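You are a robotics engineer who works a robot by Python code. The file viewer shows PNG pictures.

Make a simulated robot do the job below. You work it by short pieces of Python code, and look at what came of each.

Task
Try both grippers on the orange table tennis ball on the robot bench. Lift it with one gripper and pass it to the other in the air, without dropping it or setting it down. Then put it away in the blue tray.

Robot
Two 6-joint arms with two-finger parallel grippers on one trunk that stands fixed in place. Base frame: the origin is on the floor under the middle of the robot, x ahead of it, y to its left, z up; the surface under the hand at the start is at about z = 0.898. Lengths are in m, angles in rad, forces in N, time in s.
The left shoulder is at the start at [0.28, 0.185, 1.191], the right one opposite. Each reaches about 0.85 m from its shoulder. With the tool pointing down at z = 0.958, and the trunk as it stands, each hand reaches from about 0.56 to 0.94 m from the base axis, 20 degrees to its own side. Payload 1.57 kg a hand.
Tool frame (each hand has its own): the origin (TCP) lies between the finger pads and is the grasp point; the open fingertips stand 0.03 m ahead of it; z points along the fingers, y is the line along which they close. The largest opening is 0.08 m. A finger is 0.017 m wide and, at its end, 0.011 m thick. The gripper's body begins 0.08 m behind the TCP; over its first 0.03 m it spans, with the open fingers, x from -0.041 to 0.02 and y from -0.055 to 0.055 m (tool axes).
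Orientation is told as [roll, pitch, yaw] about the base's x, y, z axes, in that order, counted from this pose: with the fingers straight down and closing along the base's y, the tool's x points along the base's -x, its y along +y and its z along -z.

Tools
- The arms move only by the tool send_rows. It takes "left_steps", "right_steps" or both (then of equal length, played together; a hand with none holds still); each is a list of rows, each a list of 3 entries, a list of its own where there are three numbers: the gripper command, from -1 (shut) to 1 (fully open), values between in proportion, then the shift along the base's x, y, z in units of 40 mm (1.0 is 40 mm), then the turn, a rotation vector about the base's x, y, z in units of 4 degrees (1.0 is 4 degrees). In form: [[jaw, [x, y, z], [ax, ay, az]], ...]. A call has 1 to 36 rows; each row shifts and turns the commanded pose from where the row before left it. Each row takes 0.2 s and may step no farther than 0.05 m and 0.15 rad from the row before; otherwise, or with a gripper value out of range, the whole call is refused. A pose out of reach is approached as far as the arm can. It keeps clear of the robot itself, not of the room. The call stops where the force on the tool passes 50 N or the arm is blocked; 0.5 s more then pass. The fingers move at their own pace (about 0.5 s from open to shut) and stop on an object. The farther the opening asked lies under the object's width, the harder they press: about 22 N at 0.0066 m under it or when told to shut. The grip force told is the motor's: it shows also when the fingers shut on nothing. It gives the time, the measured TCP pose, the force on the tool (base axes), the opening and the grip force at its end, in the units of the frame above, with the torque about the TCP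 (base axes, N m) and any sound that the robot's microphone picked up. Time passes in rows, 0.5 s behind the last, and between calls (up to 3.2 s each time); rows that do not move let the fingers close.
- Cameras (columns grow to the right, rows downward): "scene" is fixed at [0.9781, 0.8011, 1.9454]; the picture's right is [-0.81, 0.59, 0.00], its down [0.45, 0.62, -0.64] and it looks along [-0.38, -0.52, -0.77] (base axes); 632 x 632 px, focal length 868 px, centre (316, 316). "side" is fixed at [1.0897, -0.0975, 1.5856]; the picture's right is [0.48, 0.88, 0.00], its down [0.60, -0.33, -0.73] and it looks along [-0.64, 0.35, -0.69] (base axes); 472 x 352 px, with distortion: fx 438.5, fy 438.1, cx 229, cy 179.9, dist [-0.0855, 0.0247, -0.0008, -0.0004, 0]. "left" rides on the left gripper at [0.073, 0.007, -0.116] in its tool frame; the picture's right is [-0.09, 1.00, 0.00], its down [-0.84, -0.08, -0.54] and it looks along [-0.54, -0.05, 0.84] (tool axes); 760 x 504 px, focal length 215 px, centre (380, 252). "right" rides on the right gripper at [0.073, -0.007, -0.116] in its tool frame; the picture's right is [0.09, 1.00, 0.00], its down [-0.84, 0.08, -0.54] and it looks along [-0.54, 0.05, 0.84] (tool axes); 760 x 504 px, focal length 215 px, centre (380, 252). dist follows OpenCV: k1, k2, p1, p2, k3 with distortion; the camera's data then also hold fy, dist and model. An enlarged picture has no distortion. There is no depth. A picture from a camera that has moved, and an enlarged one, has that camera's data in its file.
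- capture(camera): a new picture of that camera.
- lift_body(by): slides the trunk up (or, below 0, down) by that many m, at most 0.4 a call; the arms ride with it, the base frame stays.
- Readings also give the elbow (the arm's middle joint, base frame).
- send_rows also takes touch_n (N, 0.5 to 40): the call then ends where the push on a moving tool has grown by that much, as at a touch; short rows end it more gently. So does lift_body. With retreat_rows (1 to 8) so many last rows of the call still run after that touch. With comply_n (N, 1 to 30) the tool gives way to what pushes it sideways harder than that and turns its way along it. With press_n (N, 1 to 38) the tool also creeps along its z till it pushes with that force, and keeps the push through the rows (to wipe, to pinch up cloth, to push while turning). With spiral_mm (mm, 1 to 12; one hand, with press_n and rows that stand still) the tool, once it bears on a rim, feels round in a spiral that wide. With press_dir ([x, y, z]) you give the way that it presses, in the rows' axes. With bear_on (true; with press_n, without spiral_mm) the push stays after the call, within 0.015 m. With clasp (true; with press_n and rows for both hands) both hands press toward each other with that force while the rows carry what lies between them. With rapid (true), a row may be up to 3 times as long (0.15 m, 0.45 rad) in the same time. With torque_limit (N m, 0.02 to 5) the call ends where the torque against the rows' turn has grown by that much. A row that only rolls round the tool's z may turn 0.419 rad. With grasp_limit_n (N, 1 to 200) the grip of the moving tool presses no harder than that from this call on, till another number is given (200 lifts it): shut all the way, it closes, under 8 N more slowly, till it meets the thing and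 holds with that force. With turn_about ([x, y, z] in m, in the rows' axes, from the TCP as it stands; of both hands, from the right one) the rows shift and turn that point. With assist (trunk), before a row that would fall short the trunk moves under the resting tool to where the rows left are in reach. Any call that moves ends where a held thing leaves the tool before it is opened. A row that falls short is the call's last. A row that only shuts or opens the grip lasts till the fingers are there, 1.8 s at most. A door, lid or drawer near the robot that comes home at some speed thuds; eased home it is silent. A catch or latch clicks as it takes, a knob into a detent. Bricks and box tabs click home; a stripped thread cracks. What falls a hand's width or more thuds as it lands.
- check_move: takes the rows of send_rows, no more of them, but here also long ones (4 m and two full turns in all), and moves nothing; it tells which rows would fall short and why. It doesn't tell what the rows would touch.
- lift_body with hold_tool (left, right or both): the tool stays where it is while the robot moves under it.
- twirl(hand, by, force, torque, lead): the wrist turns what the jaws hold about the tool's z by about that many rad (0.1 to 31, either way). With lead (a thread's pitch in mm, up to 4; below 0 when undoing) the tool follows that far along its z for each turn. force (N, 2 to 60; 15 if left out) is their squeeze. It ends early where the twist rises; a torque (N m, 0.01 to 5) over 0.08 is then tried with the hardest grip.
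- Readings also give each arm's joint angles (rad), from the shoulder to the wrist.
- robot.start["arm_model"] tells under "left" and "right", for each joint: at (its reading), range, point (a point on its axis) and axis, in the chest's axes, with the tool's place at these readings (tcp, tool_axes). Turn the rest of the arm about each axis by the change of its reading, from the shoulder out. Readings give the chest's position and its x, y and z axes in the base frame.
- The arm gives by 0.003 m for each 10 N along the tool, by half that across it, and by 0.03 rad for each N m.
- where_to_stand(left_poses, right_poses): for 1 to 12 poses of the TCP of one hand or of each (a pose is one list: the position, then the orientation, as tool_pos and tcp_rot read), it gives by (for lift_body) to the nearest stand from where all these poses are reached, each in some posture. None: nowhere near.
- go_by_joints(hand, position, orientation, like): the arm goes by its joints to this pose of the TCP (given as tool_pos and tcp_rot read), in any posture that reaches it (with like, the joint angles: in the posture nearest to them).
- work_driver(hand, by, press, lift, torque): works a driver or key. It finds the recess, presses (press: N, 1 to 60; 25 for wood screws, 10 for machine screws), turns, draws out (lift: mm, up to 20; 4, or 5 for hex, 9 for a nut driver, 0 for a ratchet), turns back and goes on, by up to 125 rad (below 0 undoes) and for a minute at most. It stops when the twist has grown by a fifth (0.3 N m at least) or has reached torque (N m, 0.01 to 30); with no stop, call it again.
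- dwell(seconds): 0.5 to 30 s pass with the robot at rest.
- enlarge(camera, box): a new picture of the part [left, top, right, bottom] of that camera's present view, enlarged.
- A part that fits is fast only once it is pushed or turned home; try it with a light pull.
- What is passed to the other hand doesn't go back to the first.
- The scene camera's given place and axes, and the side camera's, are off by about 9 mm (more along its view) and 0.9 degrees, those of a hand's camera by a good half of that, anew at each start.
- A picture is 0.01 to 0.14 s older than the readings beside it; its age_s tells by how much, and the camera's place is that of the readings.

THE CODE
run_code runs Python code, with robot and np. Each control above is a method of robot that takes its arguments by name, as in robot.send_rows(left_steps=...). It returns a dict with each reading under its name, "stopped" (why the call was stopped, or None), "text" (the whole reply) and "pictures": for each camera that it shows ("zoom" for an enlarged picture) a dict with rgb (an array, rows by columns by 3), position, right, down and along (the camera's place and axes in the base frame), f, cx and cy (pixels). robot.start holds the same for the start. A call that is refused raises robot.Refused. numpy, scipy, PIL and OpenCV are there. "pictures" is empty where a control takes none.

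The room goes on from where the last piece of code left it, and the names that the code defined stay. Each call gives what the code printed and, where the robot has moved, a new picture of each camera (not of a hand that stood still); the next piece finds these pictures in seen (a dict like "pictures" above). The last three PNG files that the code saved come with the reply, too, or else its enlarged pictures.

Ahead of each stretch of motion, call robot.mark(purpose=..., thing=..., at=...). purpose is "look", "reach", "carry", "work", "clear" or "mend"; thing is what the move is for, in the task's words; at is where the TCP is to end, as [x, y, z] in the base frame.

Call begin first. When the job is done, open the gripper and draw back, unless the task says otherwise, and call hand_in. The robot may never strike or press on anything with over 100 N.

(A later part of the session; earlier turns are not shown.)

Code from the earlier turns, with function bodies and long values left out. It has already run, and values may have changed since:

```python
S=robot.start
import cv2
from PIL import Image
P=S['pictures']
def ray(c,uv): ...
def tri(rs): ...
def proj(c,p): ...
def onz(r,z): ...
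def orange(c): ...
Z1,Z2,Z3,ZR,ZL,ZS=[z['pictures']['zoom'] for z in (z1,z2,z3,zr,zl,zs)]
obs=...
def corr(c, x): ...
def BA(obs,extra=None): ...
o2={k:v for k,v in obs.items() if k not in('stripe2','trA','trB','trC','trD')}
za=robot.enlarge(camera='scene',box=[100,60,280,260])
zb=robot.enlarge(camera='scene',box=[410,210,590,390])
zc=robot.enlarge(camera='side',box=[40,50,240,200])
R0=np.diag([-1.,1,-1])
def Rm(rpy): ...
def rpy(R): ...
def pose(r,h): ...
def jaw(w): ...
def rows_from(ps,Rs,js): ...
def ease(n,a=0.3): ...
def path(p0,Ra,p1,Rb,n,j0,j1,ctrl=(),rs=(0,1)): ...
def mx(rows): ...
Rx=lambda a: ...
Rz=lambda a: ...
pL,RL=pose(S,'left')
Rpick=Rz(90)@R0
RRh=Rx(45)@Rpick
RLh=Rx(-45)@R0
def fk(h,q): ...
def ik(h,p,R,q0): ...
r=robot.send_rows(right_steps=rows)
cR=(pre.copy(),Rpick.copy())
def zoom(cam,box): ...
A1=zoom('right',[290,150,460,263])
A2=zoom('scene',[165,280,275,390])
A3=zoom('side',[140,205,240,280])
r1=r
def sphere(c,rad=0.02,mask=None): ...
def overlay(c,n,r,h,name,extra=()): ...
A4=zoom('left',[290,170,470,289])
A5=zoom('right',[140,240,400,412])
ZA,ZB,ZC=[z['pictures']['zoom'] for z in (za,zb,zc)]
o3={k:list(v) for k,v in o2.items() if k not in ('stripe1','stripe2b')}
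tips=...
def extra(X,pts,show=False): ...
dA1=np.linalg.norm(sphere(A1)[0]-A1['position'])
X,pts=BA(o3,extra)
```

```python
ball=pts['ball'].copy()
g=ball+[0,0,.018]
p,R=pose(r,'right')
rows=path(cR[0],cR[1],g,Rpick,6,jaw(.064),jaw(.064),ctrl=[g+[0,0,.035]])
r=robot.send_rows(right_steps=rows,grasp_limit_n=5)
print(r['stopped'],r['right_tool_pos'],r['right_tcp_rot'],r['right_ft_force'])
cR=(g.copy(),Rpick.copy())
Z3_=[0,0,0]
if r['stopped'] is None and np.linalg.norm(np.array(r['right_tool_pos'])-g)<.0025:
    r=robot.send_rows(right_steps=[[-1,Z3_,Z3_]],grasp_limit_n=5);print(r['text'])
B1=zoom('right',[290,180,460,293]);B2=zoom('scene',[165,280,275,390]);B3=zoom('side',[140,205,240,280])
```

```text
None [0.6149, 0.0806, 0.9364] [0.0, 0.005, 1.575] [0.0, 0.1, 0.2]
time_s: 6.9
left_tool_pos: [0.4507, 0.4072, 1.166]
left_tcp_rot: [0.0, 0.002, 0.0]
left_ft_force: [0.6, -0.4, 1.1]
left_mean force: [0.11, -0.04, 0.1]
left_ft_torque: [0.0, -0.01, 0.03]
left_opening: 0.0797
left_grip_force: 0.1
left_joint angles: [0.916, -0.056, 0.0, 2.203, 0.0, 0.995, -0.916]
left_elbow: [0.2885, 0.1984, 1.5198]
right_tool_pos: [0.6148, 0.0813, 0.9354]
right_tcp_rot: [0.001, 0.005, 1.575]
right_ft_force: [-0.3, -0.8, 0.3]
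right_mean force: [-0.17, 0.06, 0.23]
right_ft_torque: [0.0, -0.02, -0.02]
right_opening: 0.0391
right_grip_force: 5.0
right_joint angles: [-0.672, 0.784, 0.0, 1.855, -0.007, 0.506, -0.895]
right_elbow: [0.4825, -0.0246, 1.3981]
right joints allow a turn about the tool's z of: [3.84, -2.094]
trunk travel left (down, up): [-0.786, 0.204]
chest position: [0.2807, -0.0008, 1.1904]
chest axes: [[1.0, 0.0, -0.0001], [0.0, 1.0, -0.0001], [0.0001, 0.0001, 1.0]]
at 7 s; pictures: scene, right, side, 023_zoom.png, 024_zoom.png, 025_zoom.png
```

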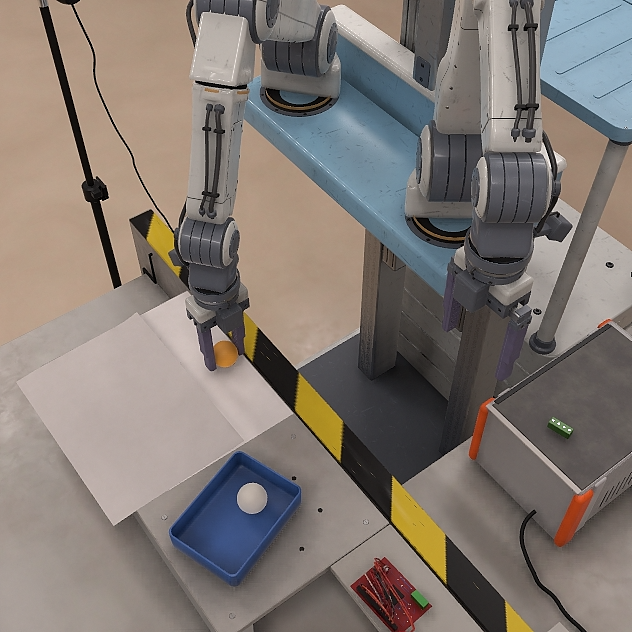

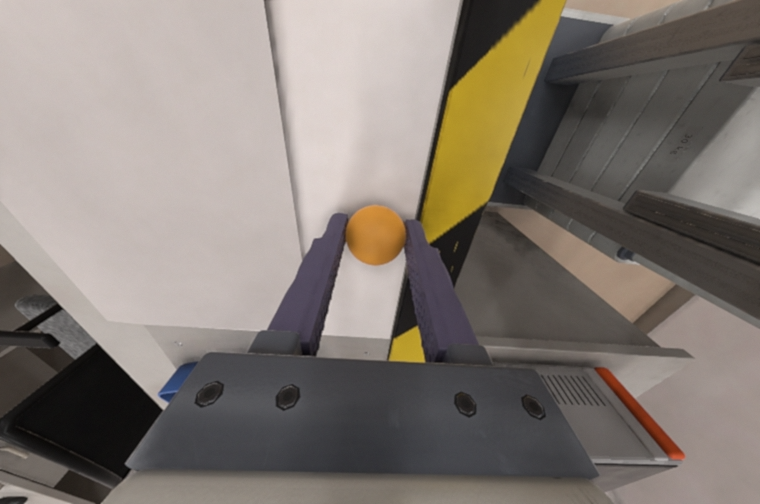

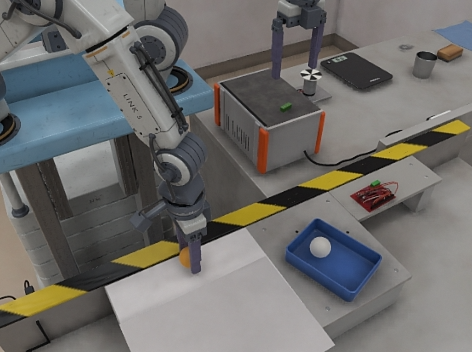

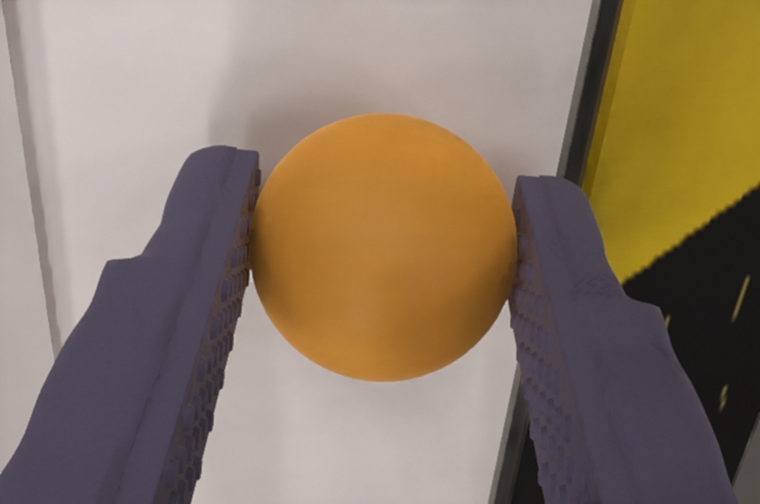

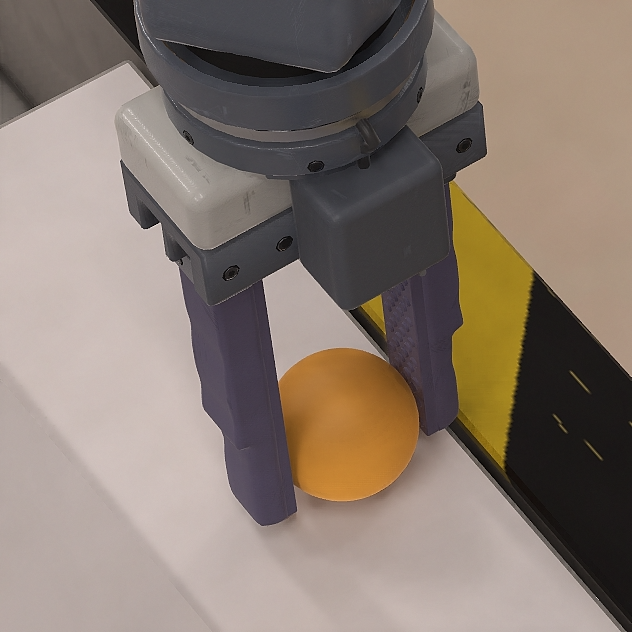

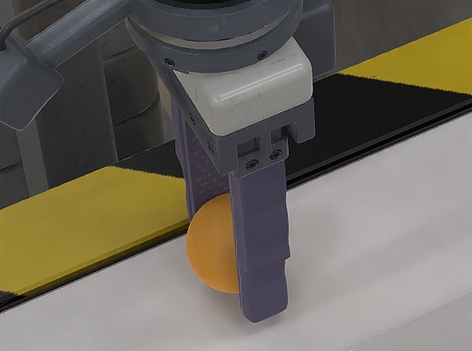

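```python
p,R=pose(r,'right')
print('in hand',R.T@(sphere(corr(B1,X['right']))[0]-p))
H=np.array([0.63,0.12,1.07])
pRh=H-0.018*RRh[:,2];pLh=H-0.018*RLh[:,2];preL=pLh-.06*RLh[:,2]
n=15
rr=path(cR[0],cR[1],pRh,RRh,n,-1,-1,ctrl=[cR[0]+[0,0,.08]],rs=(.12,1))
rl=path(pL,RL,preL,RLh,n,1,jaw(.062),ctrl=[preL-.07*RLh[:,2]])
print(mx(rr),mx(rl))
ck=robot.check_move(left_steps=rl,right_steps=rr)['text'];print(ck)
if 'every row is in reach' in ck:
    robot.mark(purpose='carry',thing='orange table tennis ball',at=pRh.tolist())
    r=robot.send_rows(left_steps=rl,right_steps=rr,grasp_limit_n=5);print(r['text'])
    cR=(pRh.copy(),RRh.copy());cL=(preL.copy(),RLh.copy())
    C1=zoom('right',[290,180,460,293]);C2=zoom('left',[290,160,460,273])
    u=proj(P['side'],H+[0,.02,.03]);C3=zoom('side',[int(u[0]-70),int(u[1]-52),int(u[0]+70),int(u[1]+52)])
```

```text
in hand [ 1.21573755e-03 -7.92802817e-05  1.87673120e-02]
(np.float64(0.01289695575857176), np.float64(0.07590061513923202)) (np.float64(0.025894606994241696), np.float64(0.0667927466339424))
every row is in reach
time_s: 10.4
left_tool_pos: [0.631, 0.1771, 1.1261]
left_tcp_rot: [-0.783, -0.004, -0.004]
left_ft_force: [-0.1, 0.7, 0.2]
left_ft_torque: [-0.04, 0.0, -0.02]
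left_opening: 0.0621
left_grip_force: 0.0
left_joint angles: [0.407, 0.401, 0.0, 2.014, 0.763, 1.22, -0.869]
left_elbow: [0.4279, 0.2493, 1.4792]
right_tool_pos: [0.6294, 0.1066, 1.0814]
right_tcp_rot: [-0.008, -0.79, 1.577]
right_ft_force: [-0.5, 0.5, 0.1]
right_ft_torque: [0.04, 0.02, -0.01]
right_opening: 0.0391
right_grip_force: 4.5
right_joint angles: [-0.361, 0.482, 0.0, 2.08, 1.316, 0.754, -2.307]
right_elbow: [0.4527, -0.1211, 1.4637]
left joints allow a turn about the tool's z of: [2.094, -3.84]
right joints allow a turn about the tool's z of: [5.236, -0.698]
trunk travel left (down, up): [-0.786, 0.204]
chest position: [0.2807, -0.0009, 1.1904]
chest axes: [[1.0, 0.0, -0.0001], [0.0, 1.0, 0.0], [0.0001, 0.0, 1.0]]
at 10 s; pictures: scene, right, left, side, 029_zoom.png, 030_zoom.png, 031_zoom.png
```

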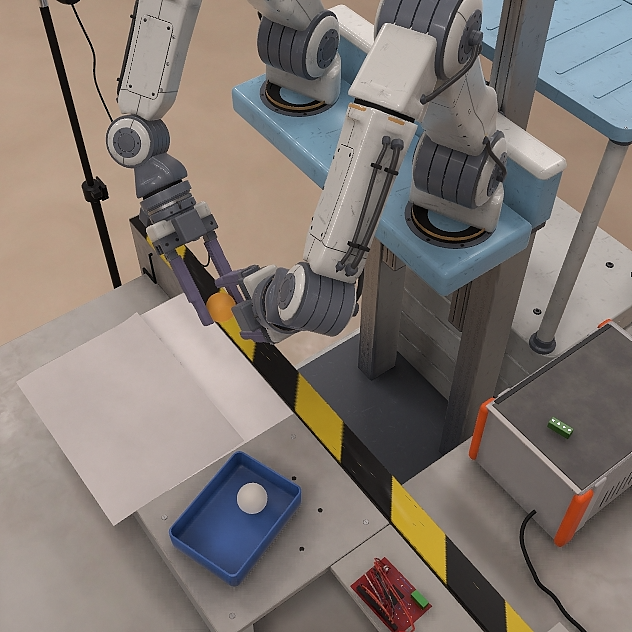

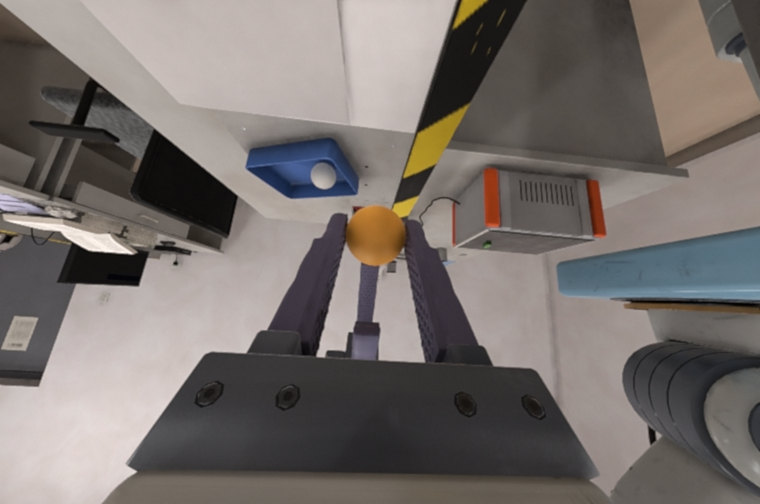

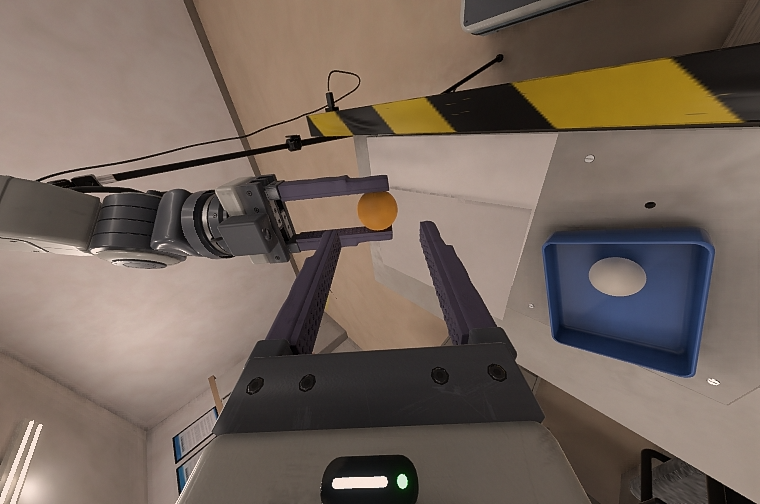

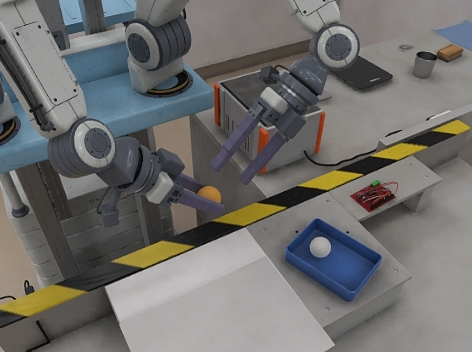

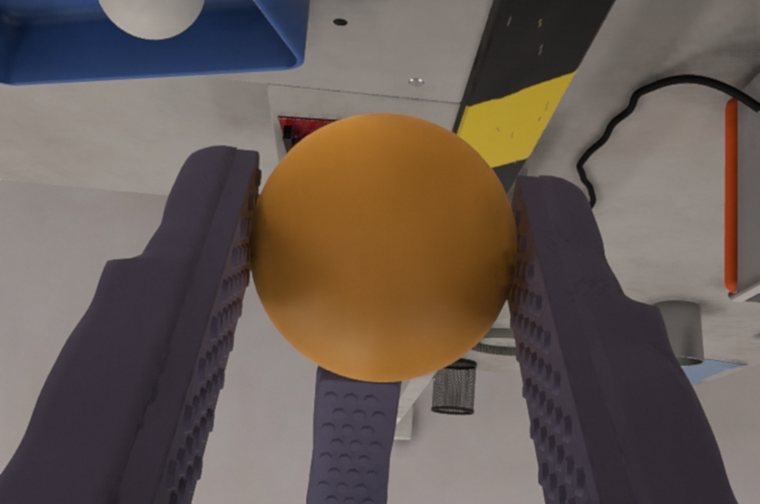

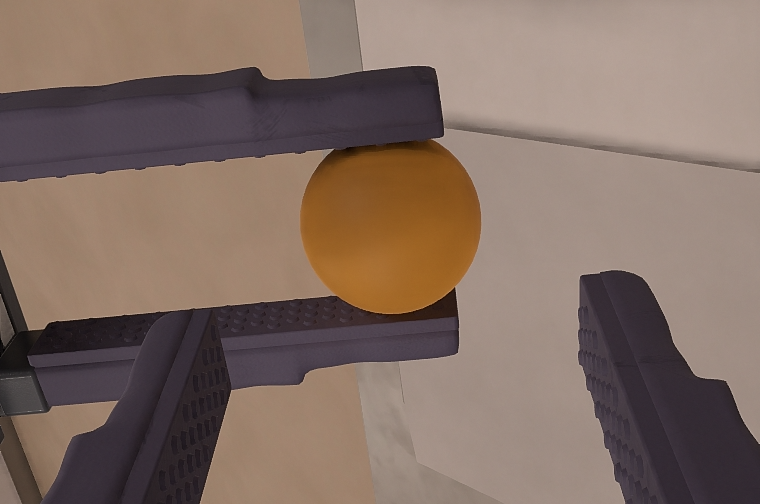

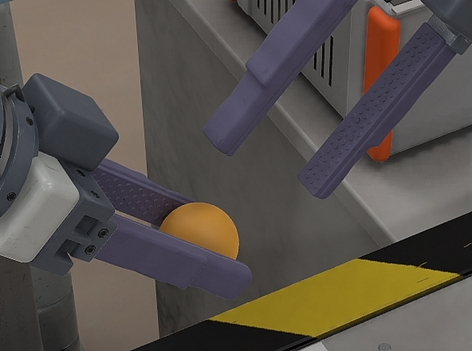

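```python
r2=r
p,R=pose(r,'right');pl,Rl=pose(r,'left')
bk=p+R@np.array([.0003,0,.0183]);print('kin',bk,Rl.T@(bk-pl))
rs=[]
for n,c in(('right',C1),('left',C2),('side',C3)):
    cc=corr(c,X[n]);b,uv,fr=sphere(cc);rs.append(ray(cc,uv));print(n,b.round(4),(Rl.T@(b-pl)).round(4),uv,proj(cc,bk),fr)
bt,e=tri(rs);print(bt,e,Rl.T@(bt-pl))
print('left cmd-meas',cL[0]-pl)
T1=zoom('left',[490,215,750,387]);T2=zoom('side',[265,205,405,309])
```

```text
kin [0.62946706 0.11938856 1.06830694] [ 0.00153324 -0.00014617  0.0816739 ]
right [0.6301 0.1188 1.0695] [ 0.0009 -0.0014  0.0813] [383.85735898 248.97829354] [388.5877897  243.23616268] 0.7255154639175257
left [0.6296 0.1174 1.0708] [ 0.0013 -0.0033  0.0813] [390.60284313 223.57396757] [404.89262698 220.78745231] 0.8057692307692308
side [0.6339 0.1174 1.0736] [-0.0029 -0.0053  0.0793] [198.29752844 243.29667009] [198.27259312 243.89880469] 0.27209302325581397
[0.63017638 0.11798407 1.07019095] [0.0004821694663607356, 0.0010123247509301072, 0.0009864750563922861] [ 0.00081078 -0.00246663  0.08132928]
left cmd-meas [-0.001      -0.00194567 -0.00094567]
at 10 s; pictures: 033_zoom.png, 034_zoom.png
```

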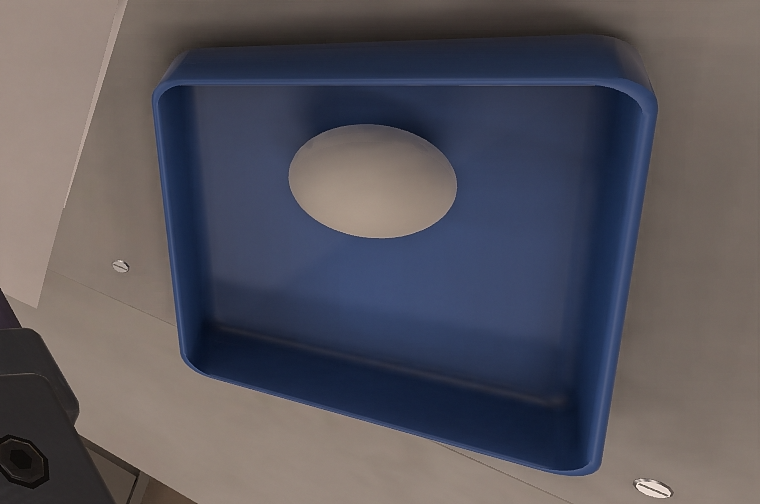

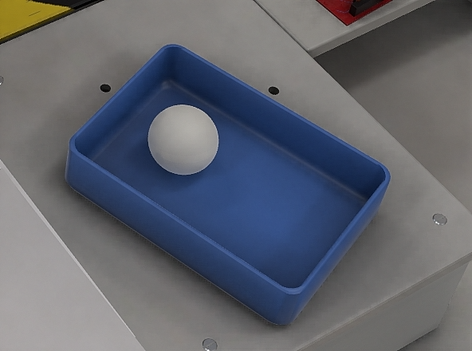

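```python
bH=np.array([.630,.1183,1.0697])
gL=bH-.0175*RLh[:,2]
rl=path(cL[0],cL[1],gL,RLh,7,jaw(.062),jaw(.058))
ck=robot.check_move(left_steps=rl)['text'];print(ck)
if 'every row is in reach' in ck:
    robot.mark(purpose='reach',thing='orange table tennis ball',at=gL.tolist())
    r=robot.send_rows(left_steps=rl,grasp_limit_n=5);print(r['text'])
    cL=(gL.copy(),RLh.copy())
    D1=zoom('right',[290,180,460,293]);D2=zoom('left',[290,180,460,293])
    u=proj(P['side'],bH);D3=zoom('side',[int(u[0]-50),int(u[1]-42),int(u[0]+50),int(u[1]+33)])
    pl,Rl=pose(r,'left');p,R=pose(r,'right')
    print('kin',Rl.T@(p+R@np.array([.0003,0,.0183])-pl))
    b,uv,fr=sphere(corr(D2,X['left']));print(Rl.T@(b-pl),uv,fr,proj(corr(D2,X['left']),pl+.018*Rl[:,2]))
```

```text
every row is in reach
time_s: 12.3
left_tool_pos: [0.631, 0.1309, 1.0823]
left_tcp_rot: [-0.783, -0.005, -0.004]
left_ft_force: [0.2, -0.6, -0.1]
left_ft_torque: [0.01, 0.03, 0.04]
left_opening: 0.0589
left_grip_force: 0.0
left_joint angles: [0.291, 0.466, 0.0, 2.11, 0.888, 1.061, -0.948]
left_elbow: [0.4511, 0.2386, 1.4685]
right_tool_pos: [0.6294, 0.1065, 1.0812]
right_tcp_rot: [-0.008, -0.79, 1.575]
right_ft_force: [0.4, -0.3, 0.1]
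right_ft_torque: [0.04, -0.03, -0.01]
right_opening: 0.0391
right_grip_force: 4.3
right_joint angles: [-0.361, 0.482, 0.0, 2.082, 1.318, 0.754, -2.307]
right_elbow: [0.4527, -0.1211, 1.4637]
left joints allow a turn about the tool's z of: [1.92, -3.84]
trunk travel left (down, up): [-0.786, 0.204]
chest position: [0.2807, -0.0009, 1.1904]
chest axes: [[1.0, 0.0, -0.0001], [0.0, 1.0, 0.0], [0.0001, 0.0, 1.0]]
kin [0.00153185 0.00177212 0.01824986]
[ 0.00166292 -0.00167225  0.01833208] [394.60214307 276.85992771] 0.7718023255813954 [405.55809018 285.59419537]
at 12 s; pictures: scene, left, side, 037_zoom.png, 038_zoom.png, 039_zoom.png
```

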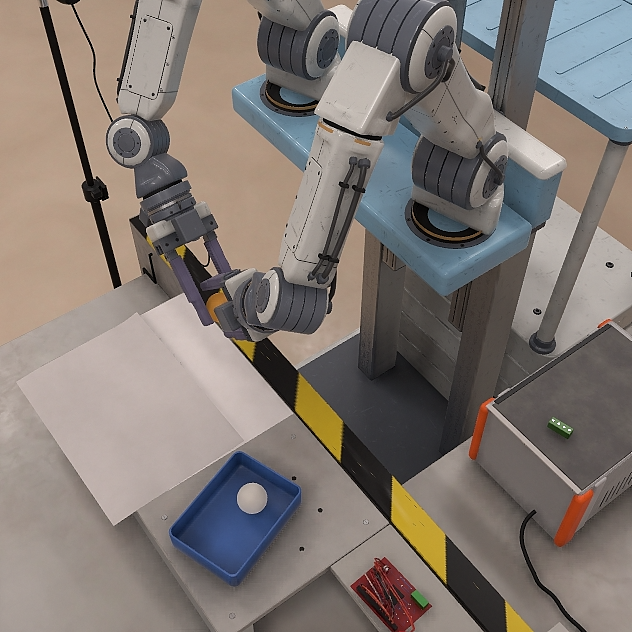

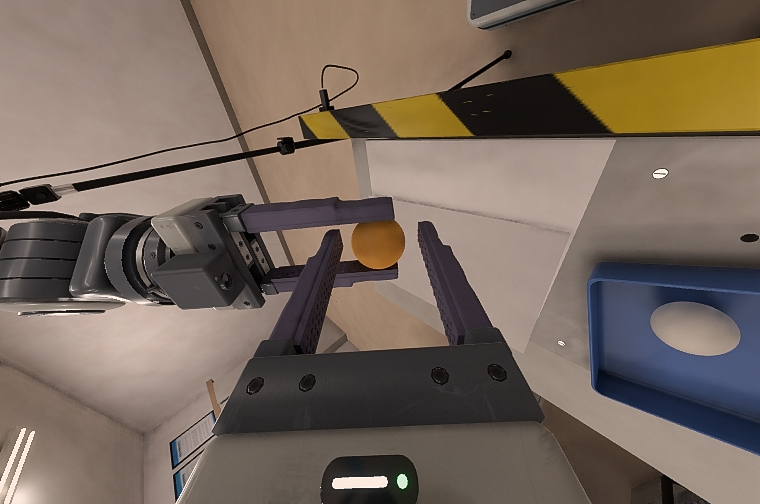

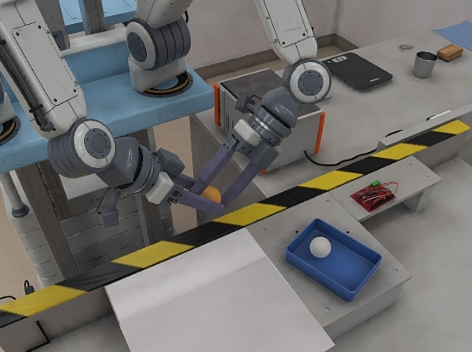

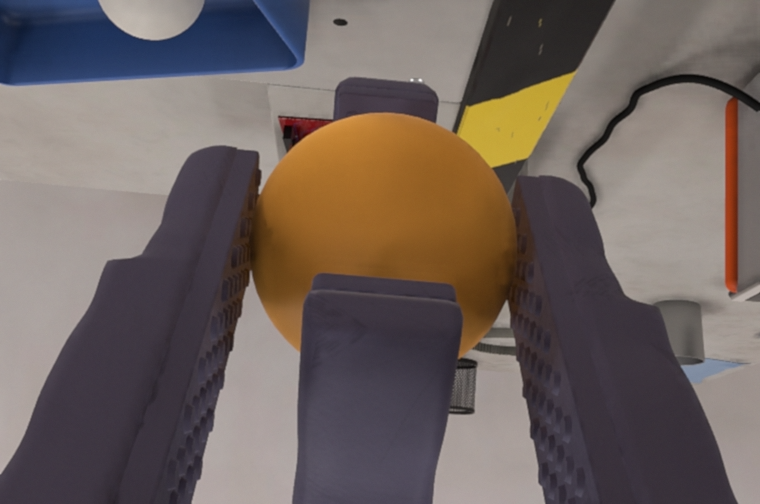

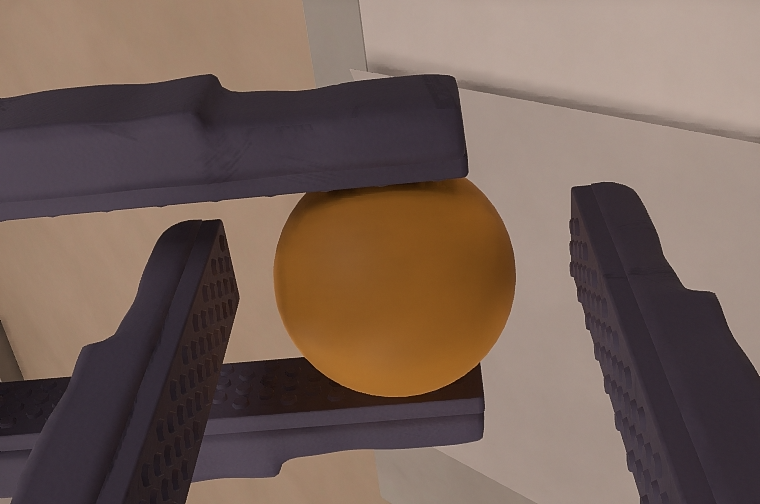

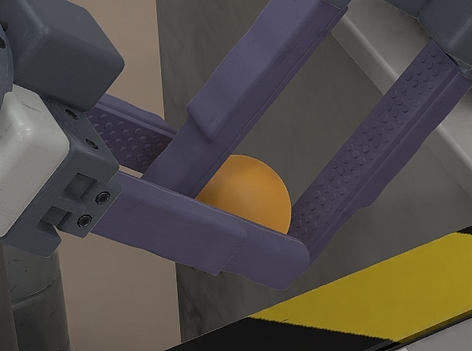

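```python
r=robot.send_rows(left_steps=[[-1,Z3_,Z3_]],grasp_limit_n=5);print(r['text'])
D1=zoom('right',[290,180,460,293]);D2=zoom('left',[290,180,460,293])
pl,Rl=pose(r,'left')
b,uv,fr=sphere(corr(D2,X['left']));print(Rl.T@(b-pl),uv,fr)
```

```text
time_s: 13.9
left_tool_pos: [0.6306, 0.1312, 1.0827]
left_tcp_rot: [-0.785, -0.003, -0.002]
left_ft_force: [0.4, -1.6, 0.2]
left_mean force: [-0.02, -0.27, 0.18]
left_ft_torque: [0.01, 0.0, 0.0]
left_opening: 0.039
left_grip_force: 5.7
left_joint angles: [0.293, 0.464, 0.0, 2.11, 0.887, 1.063, -0.948]
left_elbow: [0.4487, 0.2395, 1.4711]
right_tool_pos: [0.6294, 0.1068, 1.0809]
right_tcp_rot: [-0.008, -0.79, 1.575]
right_ft_force: [0.0, 0.1, -0.7]
right_mean force: [0.22, -0.02, -0.35]
right_ft_torque: [-0.01, -0.01, 0.01]
right_opening: 0.0391
right_grip_force: 4.6
right_joint angles: [-0.361, 0.483, 0.0, 2.08, 1.318, 0.754, -2.307]
right_elbow: [0.4527, -0.1211, 1.4637]
left joints allow a turn about the tool's z of: [1.92, -3.84]
trunk travel left (down, up): [-0.786, 0.204]
chest position: [0.2807, -0.0009, 1.1904]
chest axes: [[1.0, 0.0, -0.0001], [0.0, 1.0, 0.0], [0.0001, 0.0, 1.0]]
[ 0.00137788 -0.00095299  0.01879771] [398.99353571 276.38959229] 0.6042857142857143
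at 14 s; pictures: scene, left, side, 042_zoom.png, 043_zoom.png
```

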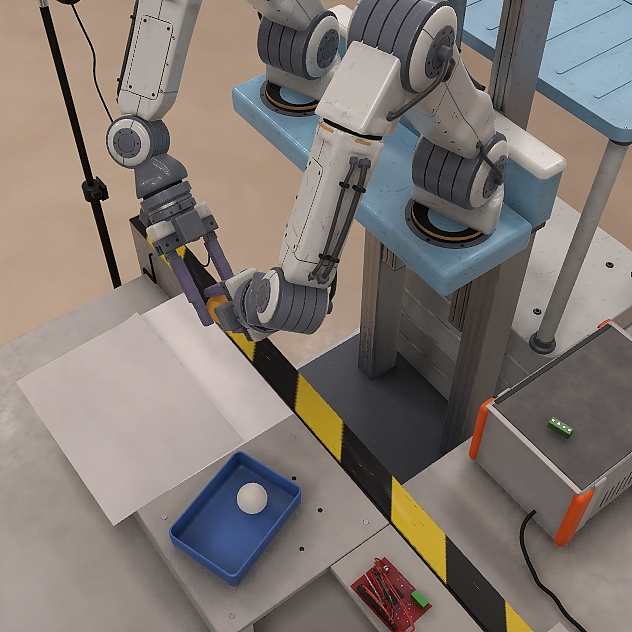

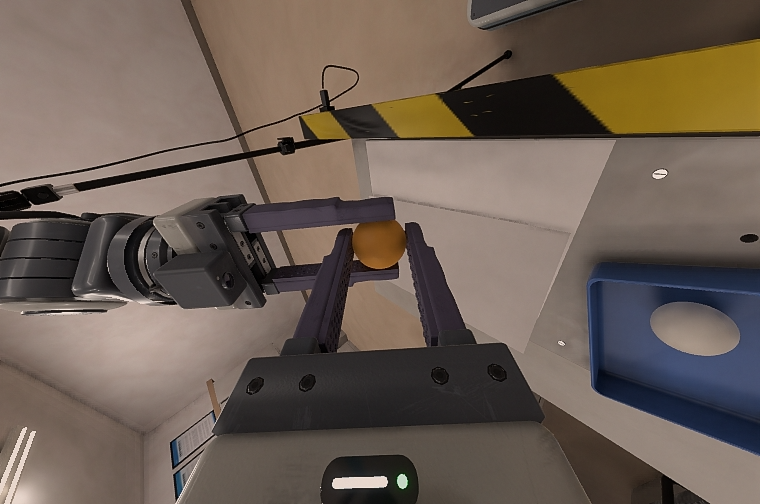

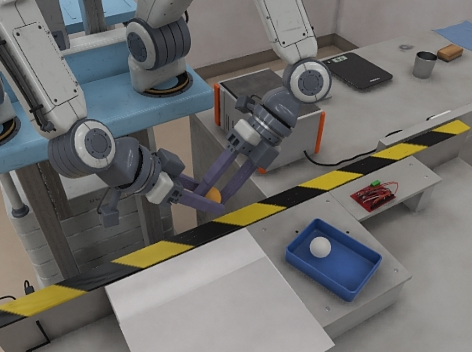

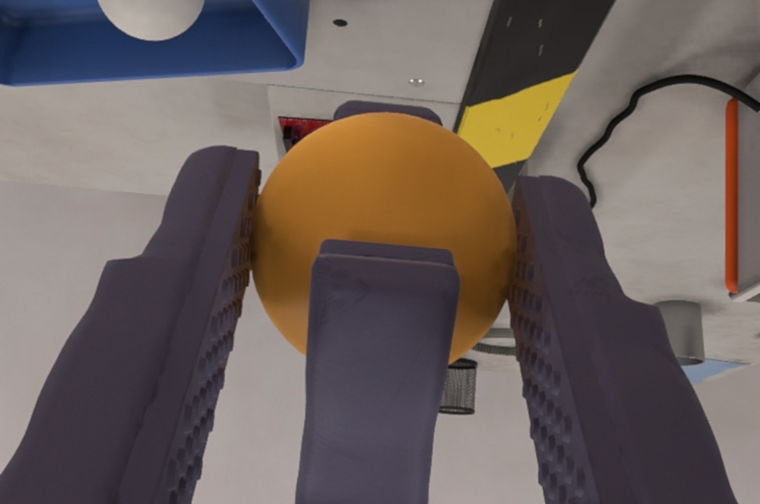

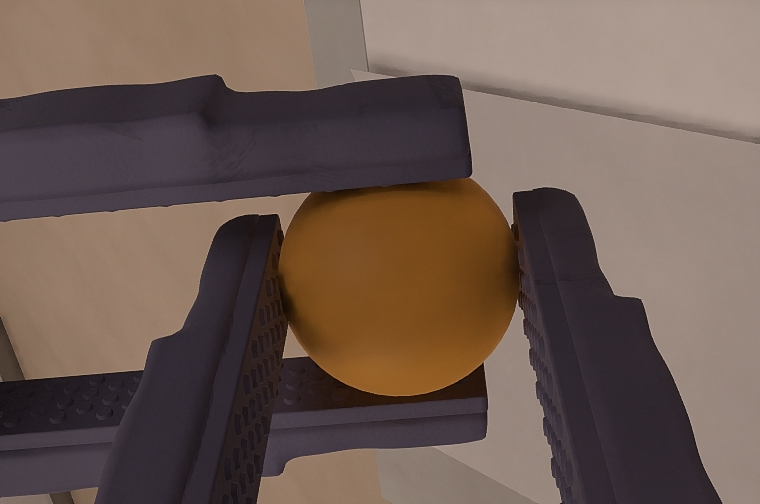

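```python
back=cR[0]-.10*RRh[:,2]
rr=[[1,Z3_,Z3_]]+path(cR[0],cR[1],back,RRh,7,1,1)
robot.mark(purpose='clear',thing='orange table tennis ball',at=back.tolist())
r=robot.send_rows(right_steps=rr);print(r['text'])
cR=(back,RRh)
tc={'A':[('scene',Z2,(314,76)),('side',T2,(70,143)),('left',T1,(160,88))],
'B':[('scene',Z2,(528,204)),('side',T2,(172,45)),('left',T1,(644,91))],
'C':[('scene',Z2,(293,511)),('side',T2,(388,172)),('left',T1,(591,470))],
'D':[('scene',Z2,(70,360)),('side',T2,(293,291)),('left',T1,(187,364))]}
T={}
for k,o in tc.items():
    T[k],e=tri([ray(corr(c,X[n]),uv) for n,c,uv in o]);print(k,T[k].round(4),np.round(e,4))
ctr=np.mean(list(T.values()),0);ax=(T['C']+T['D']-T['A']-T['B'])/2;ay=(T['B']+T['C']-T['A']-T['D'])/2
print(ctr,np.linalg.norm(ax),np.linalg.norm(ay),np.degrees(np.arctan2(ax[1],ax[0])))
ax/=np.linalg.norm(ax);ay/=np.linalg.norm(ay)
print('white',(pts['white']-ctr)@ax,(pts['white']-ctr)@ay,pts['white'])
```

```text
time_s: 16.3
left_tool_pos: [0.6308, 0.1312, 1.0825]
left_tcp_rot: [-0.785, -0.003, -0.002]
left_ft_force: [-0.3, 0.1, -0.4]
left_ft_torque: [-0.01, 0.02, 0.01]
left_opening: 0.0392
left_grip_force: 5.7
left_joint angles: [0.293, 0.466, 0.0, 2.11, 0.887, 1.063, -0.948]
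left_elbow: [0.4514, 0.2363, 1.4661]
right_tool_pos: [0.6283, 0.0368, 1.154]
right_tcp_rot: [-0.004, -0.789, 1.572]
right_ft_force: [-0.4, 0.4, -0.5]
right_ft_torque: [0.03, -0.02, -0.05]
right_opening: 0.08
right_grip_force: 0.1
right_joint angles: [-0.176, 0.278, 0.0, 2.091, 1.047, 0.935, -2.122]
right_elbow: [0.4, -0.1619, 1.4992]
right joints allow a turn about the tool's z of: [5.061, -0.873]
trunk travel left (down, up): [-0.786, 0.204]
chest position: [0.2807, -0.0009, 1.1904]
chest axes: [[1.0, 0.0, -0.0001], [0.0, 1.0, 0.0], [0.0001, 0.0, 1.0]]
A [0.6944 0.2434 0.9326] [0.0014 0.0003 0.0014]
B [0.6612 0.3399 0.9331] [0.001  0.001  0.0008]
C [0.7951 0.3879 0.9308] [0.0012 0.0006 0.0011]
D [0.8294 0.2899 0.9315] [0.0014 0.0011 0.0021]
[0.74502247 0.31527836 0.93200443] 0.14248920278909527 0.1029476639738772 19.354757101398395
white -0.029273606114435323 0.0026419992454254936 [0.71637437 0.30811009 0.92133791]
at 16 s; pictures: scene, right, side
```

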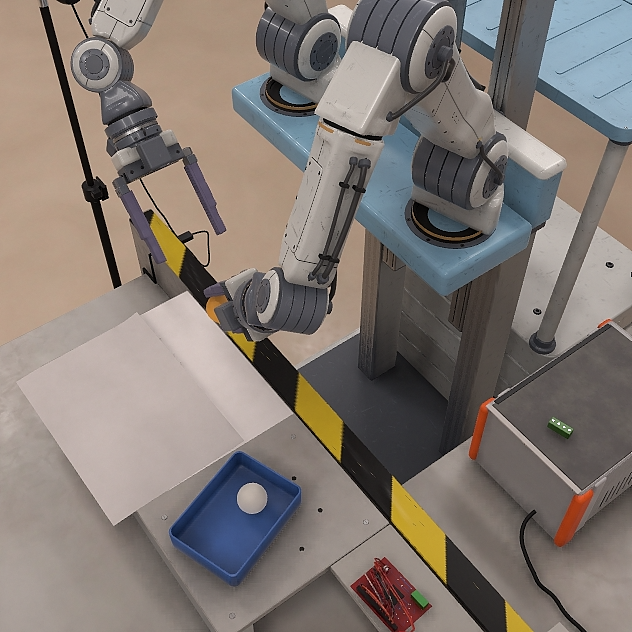

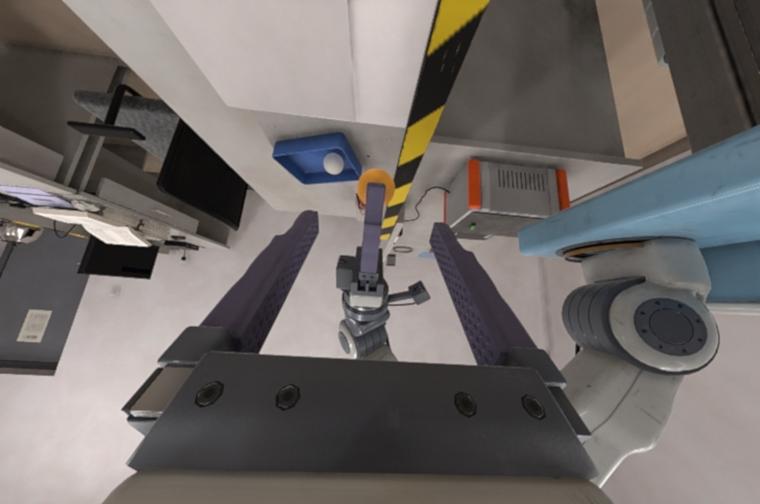

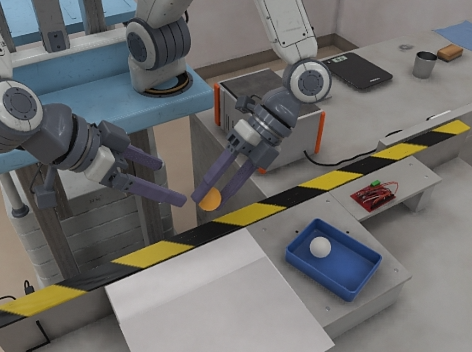

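```python
Rpl=Rz(19.3)@R0
spot=ctr+.032*ax;spot[2]=.9213+.0187
above=spot+[0,0,.012]
rl=path(cL[0],cL[1],above,Rpl,18,-1,-1,ctrl=[np.array([.72,.26,1.08]),spot+[0,0,.13],spot+[0,0,.08]],rs=(0,.75))
print(mx(rl),spot)
ck=robot.check_move(left_steps=rl)['text'];print(ck)
if 'every row is in reach' in ck:
    robot.mark(purpose='carry',thing='orange table tennis ball',at=spot.tolist())
    r=robot.send_rows(left_steps=rl);print(r['text'])
    cL=(above.copy(),Rpl.copy())
    E1=zoom('left',[250,140,510,312]);E2=zoom('side',[265,205,405,309]);E3=zoom('scene',[150,430,330,610])
    pl,Rl=pose(r,'left')
    b,uv,fr=sphere(corr(E1,X['left']));print(b,Rl.T@(b-pl),uv,fr)
```

```text
(np.float64(0.023010227419737433), np.float64(0.08049157075456265)) [0.77521177 0.3258829  0.94      ]
every row is in reach
time_s: 20.3
left_tool_pos: [0.7751, 0.3276, 0.9503]
left_tcp_rot: [-0.003, -0.005, 0.341]
left_ft_force: [0.3, 0.6, -0.4]
left_ft_torque: [0.03, 0.0, 0.01]
left_opening: 0.0392
left_grip_force: 5.9
left_joint angles: [0.281, 0.929, 0.0, 1.433, 0.003, 0.777, 0.056]
left_elbow: [0.5528, 0.2637, 1.359]
right_tool_pos: [0.6284, 0.037, 1.1537]
right_tcp_rot: [-0.004, -0.789, 1.572]
right_ft_force: [0.5, 0.3, -1.1]
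right_ft_torque: [0.02, 0.02, -0.01]
right_opening: 0.08
right_grip_force: 0.0
right_joint angles: [-0.176, 0.279, 0.0, 2.091, 1.047, 0.934, -2.122]
right_elbow: [0.3993, -0.1651, 1.4976]
left joints allow a turn about the tool's z of: [2.967, -2.967]
trunk travel left (down, up): [-0.786, 0.204]
chest position: [0.2808, -0.0008, 1.1904]
chest axes: [[1.0, 0.0, -0.0001], [0.0, 1.0, -0.0001], [0.0001, 0.0001, 1.0]]
[0.77505196 0.32747069 0.93289681] [ 1.75534421e-04 -5.35947630e-05  1.74027658e-02] [378.05482277 298.71618434] 0.9955456570155902
at 20 s; pictures: scene, left, side, 049_zoom.png, 050_zoom.png, 051_zoom.png
```

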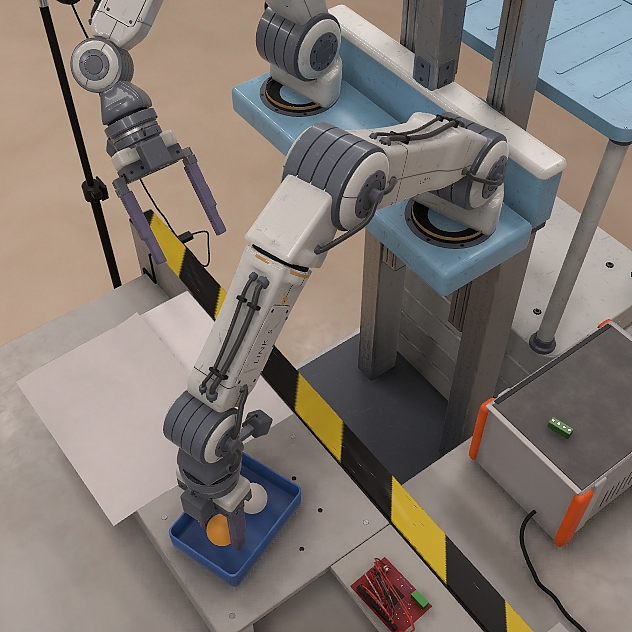

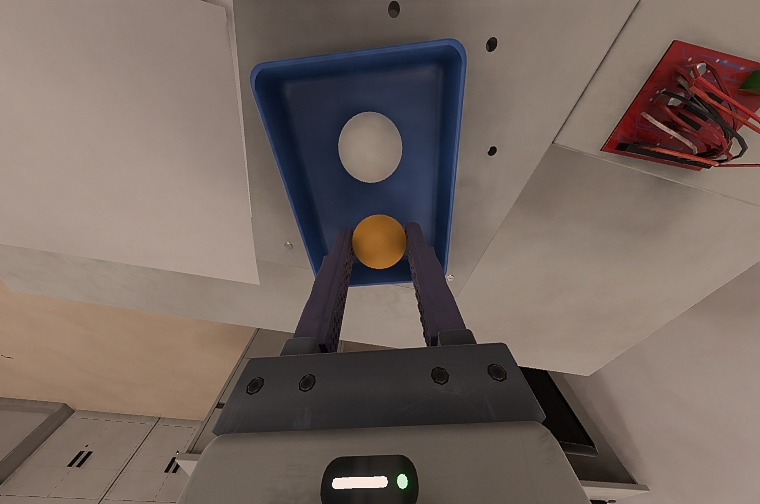

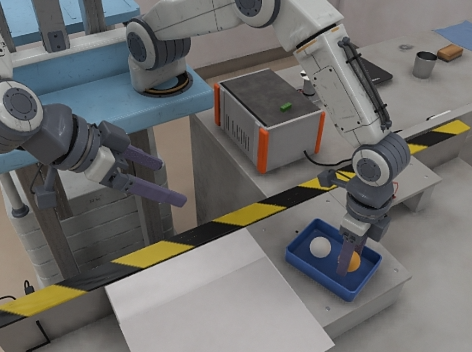

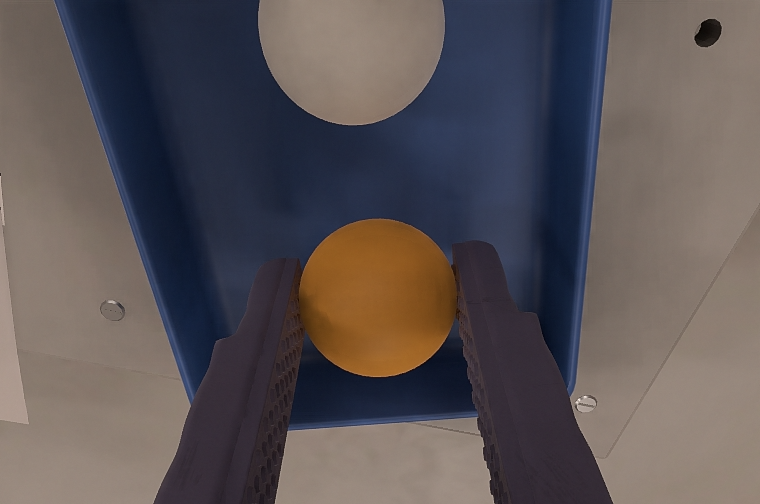

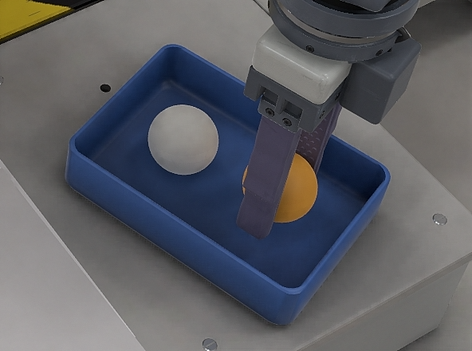

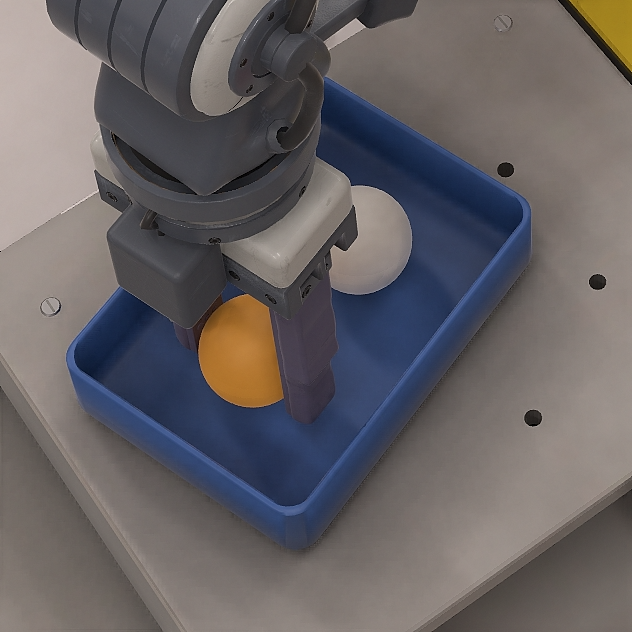

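```python
rs=[]
for n,c in(('left',E1),('side',E2),('scene',E3)):
    cc=corr(c,X[n]);b,uv,fr=sphere(cc);rs.append(ray(cc,uv));print(n,uv,fr)
print(tri(rs))
rl=[[-1,[0,0,-d/40],Z3_] for d in (3,3,2,1.5,1,1,.8,.7)]
r=robot.send_rows(left_steps=rl,touch_n=2);print(r['text'])
E1=zoom('left',[250,140,510,312]);E2=zoom('side',[265,205,405,309]);E3=zoom('scene',[150,430,330,610])
rs=[]
for n,c in(('left',E1),('side',E2),('scene',E3)):
    cc=corr(c,X[n]);b,uv,fr=sphere(cc);rs.append(ray(cc,uv));print(n,uv,fr)
print(tri(rs))
```

```text
left [378.05482277 298.71618434] 0.9955456570155902
side [279.5451155  184.98949649] 0.5987261146496815
scene [253.76674976 350.11364194] 0.6382252559726962
(array([0.77449438, 0.32787302, 0.93339253]), [0.0005330764024836339, 0.00035715698685756357, 0.0005180065504546578])
time_s: 22.2
left_tool_pos: [0.7753, 0.3275, 0.9401]
left_tcp_rot: [-0.003, -0.005, 0.341]
left_ft_force: [-1.0, 0.7, -0.3]
left_ft_torque: [-0.01, 0.02, -0.01]
left_opening: 0.0392
left_grip_force: 5.5
left_joint angles: [0.281, 0.951, 0.0, 1.433, 0.003, 0.754, 0.056]
left_elbow: [0.5567, 0.2653, 1.3526]
right_tool_pos: [0.6284, 0.037, 1.1537]
right_tcp_rot: [-0.004, -0.789, 1.572]
right_ft_force: [-0.6, -0.2, 0.0]
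right_ft_torque: [-0.02, -0.02, 0.04]
right_opening: 0.08
right_grip_force: 0.0
right_joint angles: [-0.176, 0.279, 0.0, 2.091, 1.047, 0.935, -2.122]
right_elbow: [0.3993, -0.1651, 1.4976]
left joints allow a turn about the tool's z of: [2.967, -2.967]
trunk travel left (down, up): [-0.786, 0.204]
chest position: [0.2807, -0.0009, 1.1905]
chest axes: [[1.0, 0.0, -0.0001], [0.0, 1.0, 0.0], [0.0001, 0.0, 1.0]]
left [378.06061667 298.59561339] 0.9464285714285714
side [275.26139643 198.05591349] 0.5961538461538461
scene [255.94807213 363.21286329] 0.6262975778546713
(array([0.77465711, 0.32737911, 0.92215182]), [0.0006295674262465045, 0.0002073779467377024, 0.0005870609692797343])
at 22 s; pictures: scene, left, side, 054_zoom.png, 055_zoom.png, 056_zoom.png
```

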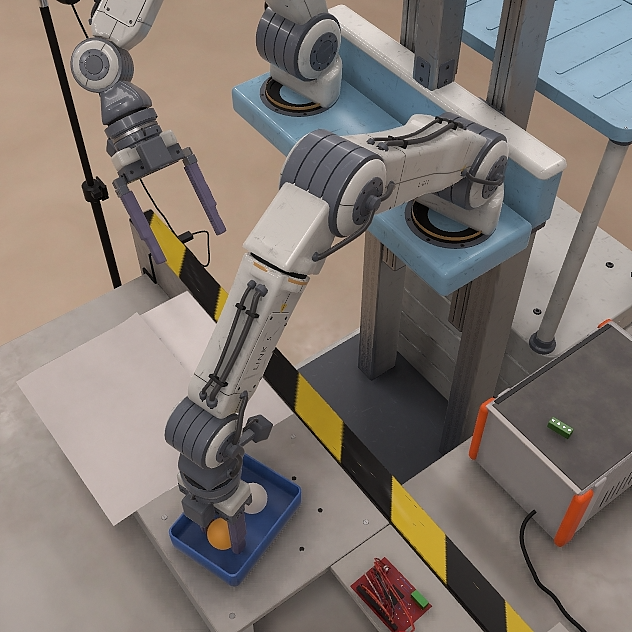

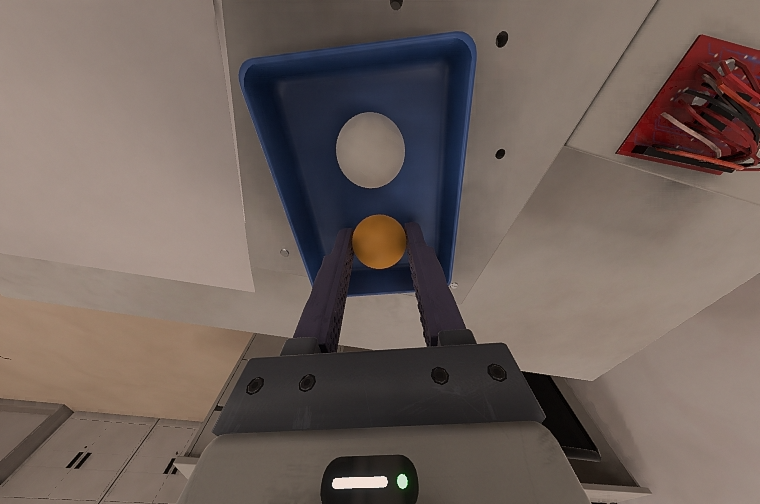

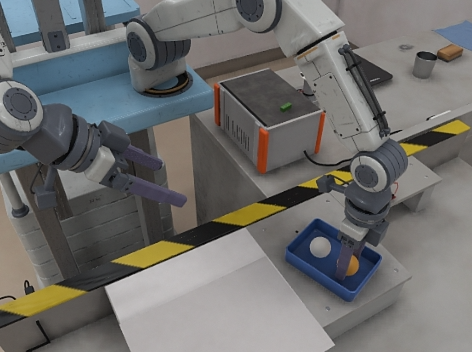

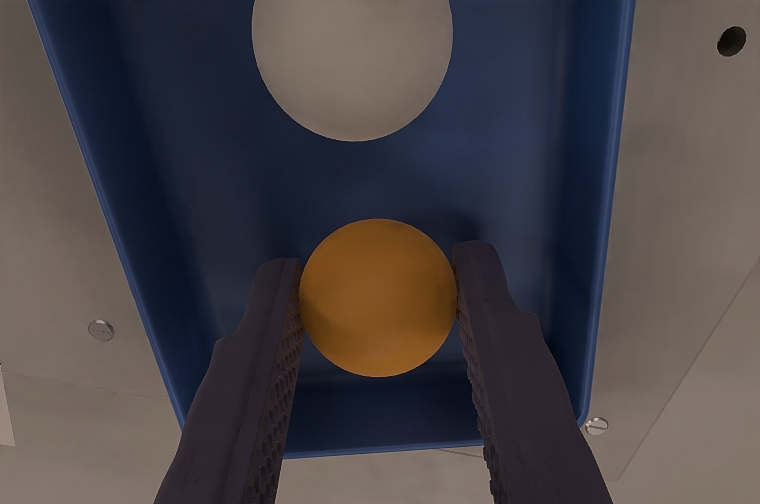

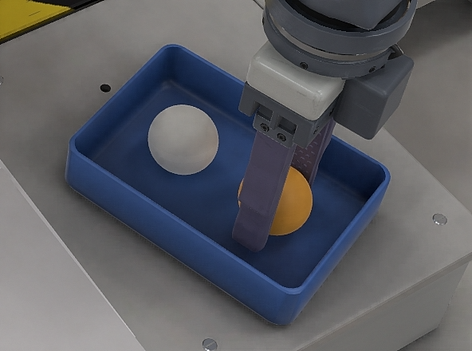

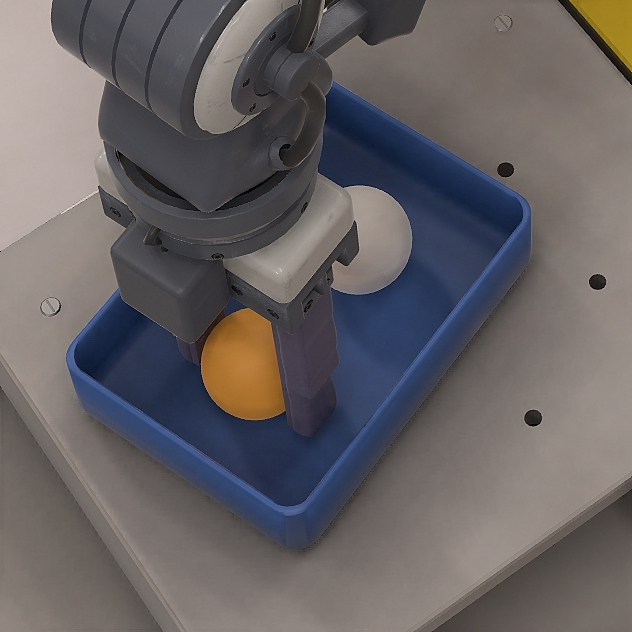

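```python
pl,Rl=pose(r,'left')
up=pl+[-.015,0,.14]
rl=path(pl,Rpl,up,Rpl,9,0,0,ctrl=[pl+[0,0,.1]])
z=0
for row in rl:
    row[0]=jaw(.054) if z<.055 else 1.0
    z+=row[1][2]*.04
rl=[[jaw(.054),Z3_,Z3_]]+rl
robot.mark(purpose='clear',thing='orange table tennis ball',at=up.tolist())
r=robot.send_rows(left_steps=rl);print(r['text'])
F1=zoom('left',[280,120,480,252]);F2=zoom('side',[265,205,405,309]);F3=zoom('scene',[150,430,330,610])
rs=[]
for n,c in(('left',F1),('side',F2),('scene',F3)):
    cc=corr(c,X[n]);b,uv,fr=sphere(cc);rs.append(ray(cc,uv));print(n,uv,fr)
print(tri(rs))
```

```text
time_s: 25.0
left_tool_pos: [0.7605, 0.3262, 1.0798]
left_tcp_rot: [-0.003, -0.006, 0.341]
left_ft_force: [0.0, -0.3, 0.6]
left_ft_torque: [-0.01, 0.0, -0.01]
left_opening: 0.0802
left_grip_force: 0.0
left_joint angles: [0.288, 0.67, 0.0, 1.449, 0.003, 1.019, 0.051]
left_elbow: [0.5024, 0.2498, 1.4272]
right_tool_pos: [0.6284, 0.037, 1.1537]
right_tcp_rot: [-0.004, -0.789, 1.572]
right_ft_force: [0.5, -0.2, -0.3]
right_ft_torque: [-0.01, -0.01, 0.0]
right_opening: 0.08
right_grip_force: 0.1
right_joint angles: [-0.176, 0.279, 0.0, 2.091, 1.047, 0.935, -2.122]
right_elbow: [0.3993, -0.1651, 1.4976]
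left joints allow a turn about the tool's z of: [2.967, -2.967]
trunk travel left (down, up): [-0.786, 0.204]
chest position: [0.2807, -0.0009, 1.1904]
chest axes: [[1.0, 0.0, -0.0001], [0.0, 1.0, 0.0], [0.0001, 0.0, 1.0]]
left [369.01227517 297.14389956] 1.0
side [275.13715347 198.48011642] 1.0
scene [256.19743285 363.4006213 ] 1.0
(array([0.7745145 , 0.32713309, 0.92154721]), [0.0009048373302523245, 0.0003588025389252976, 0.0006619710339681385])
at 25 s; pictures: scene, left, side, 059_zoom.png, 060_zoom.png, 061_zoom.png
```

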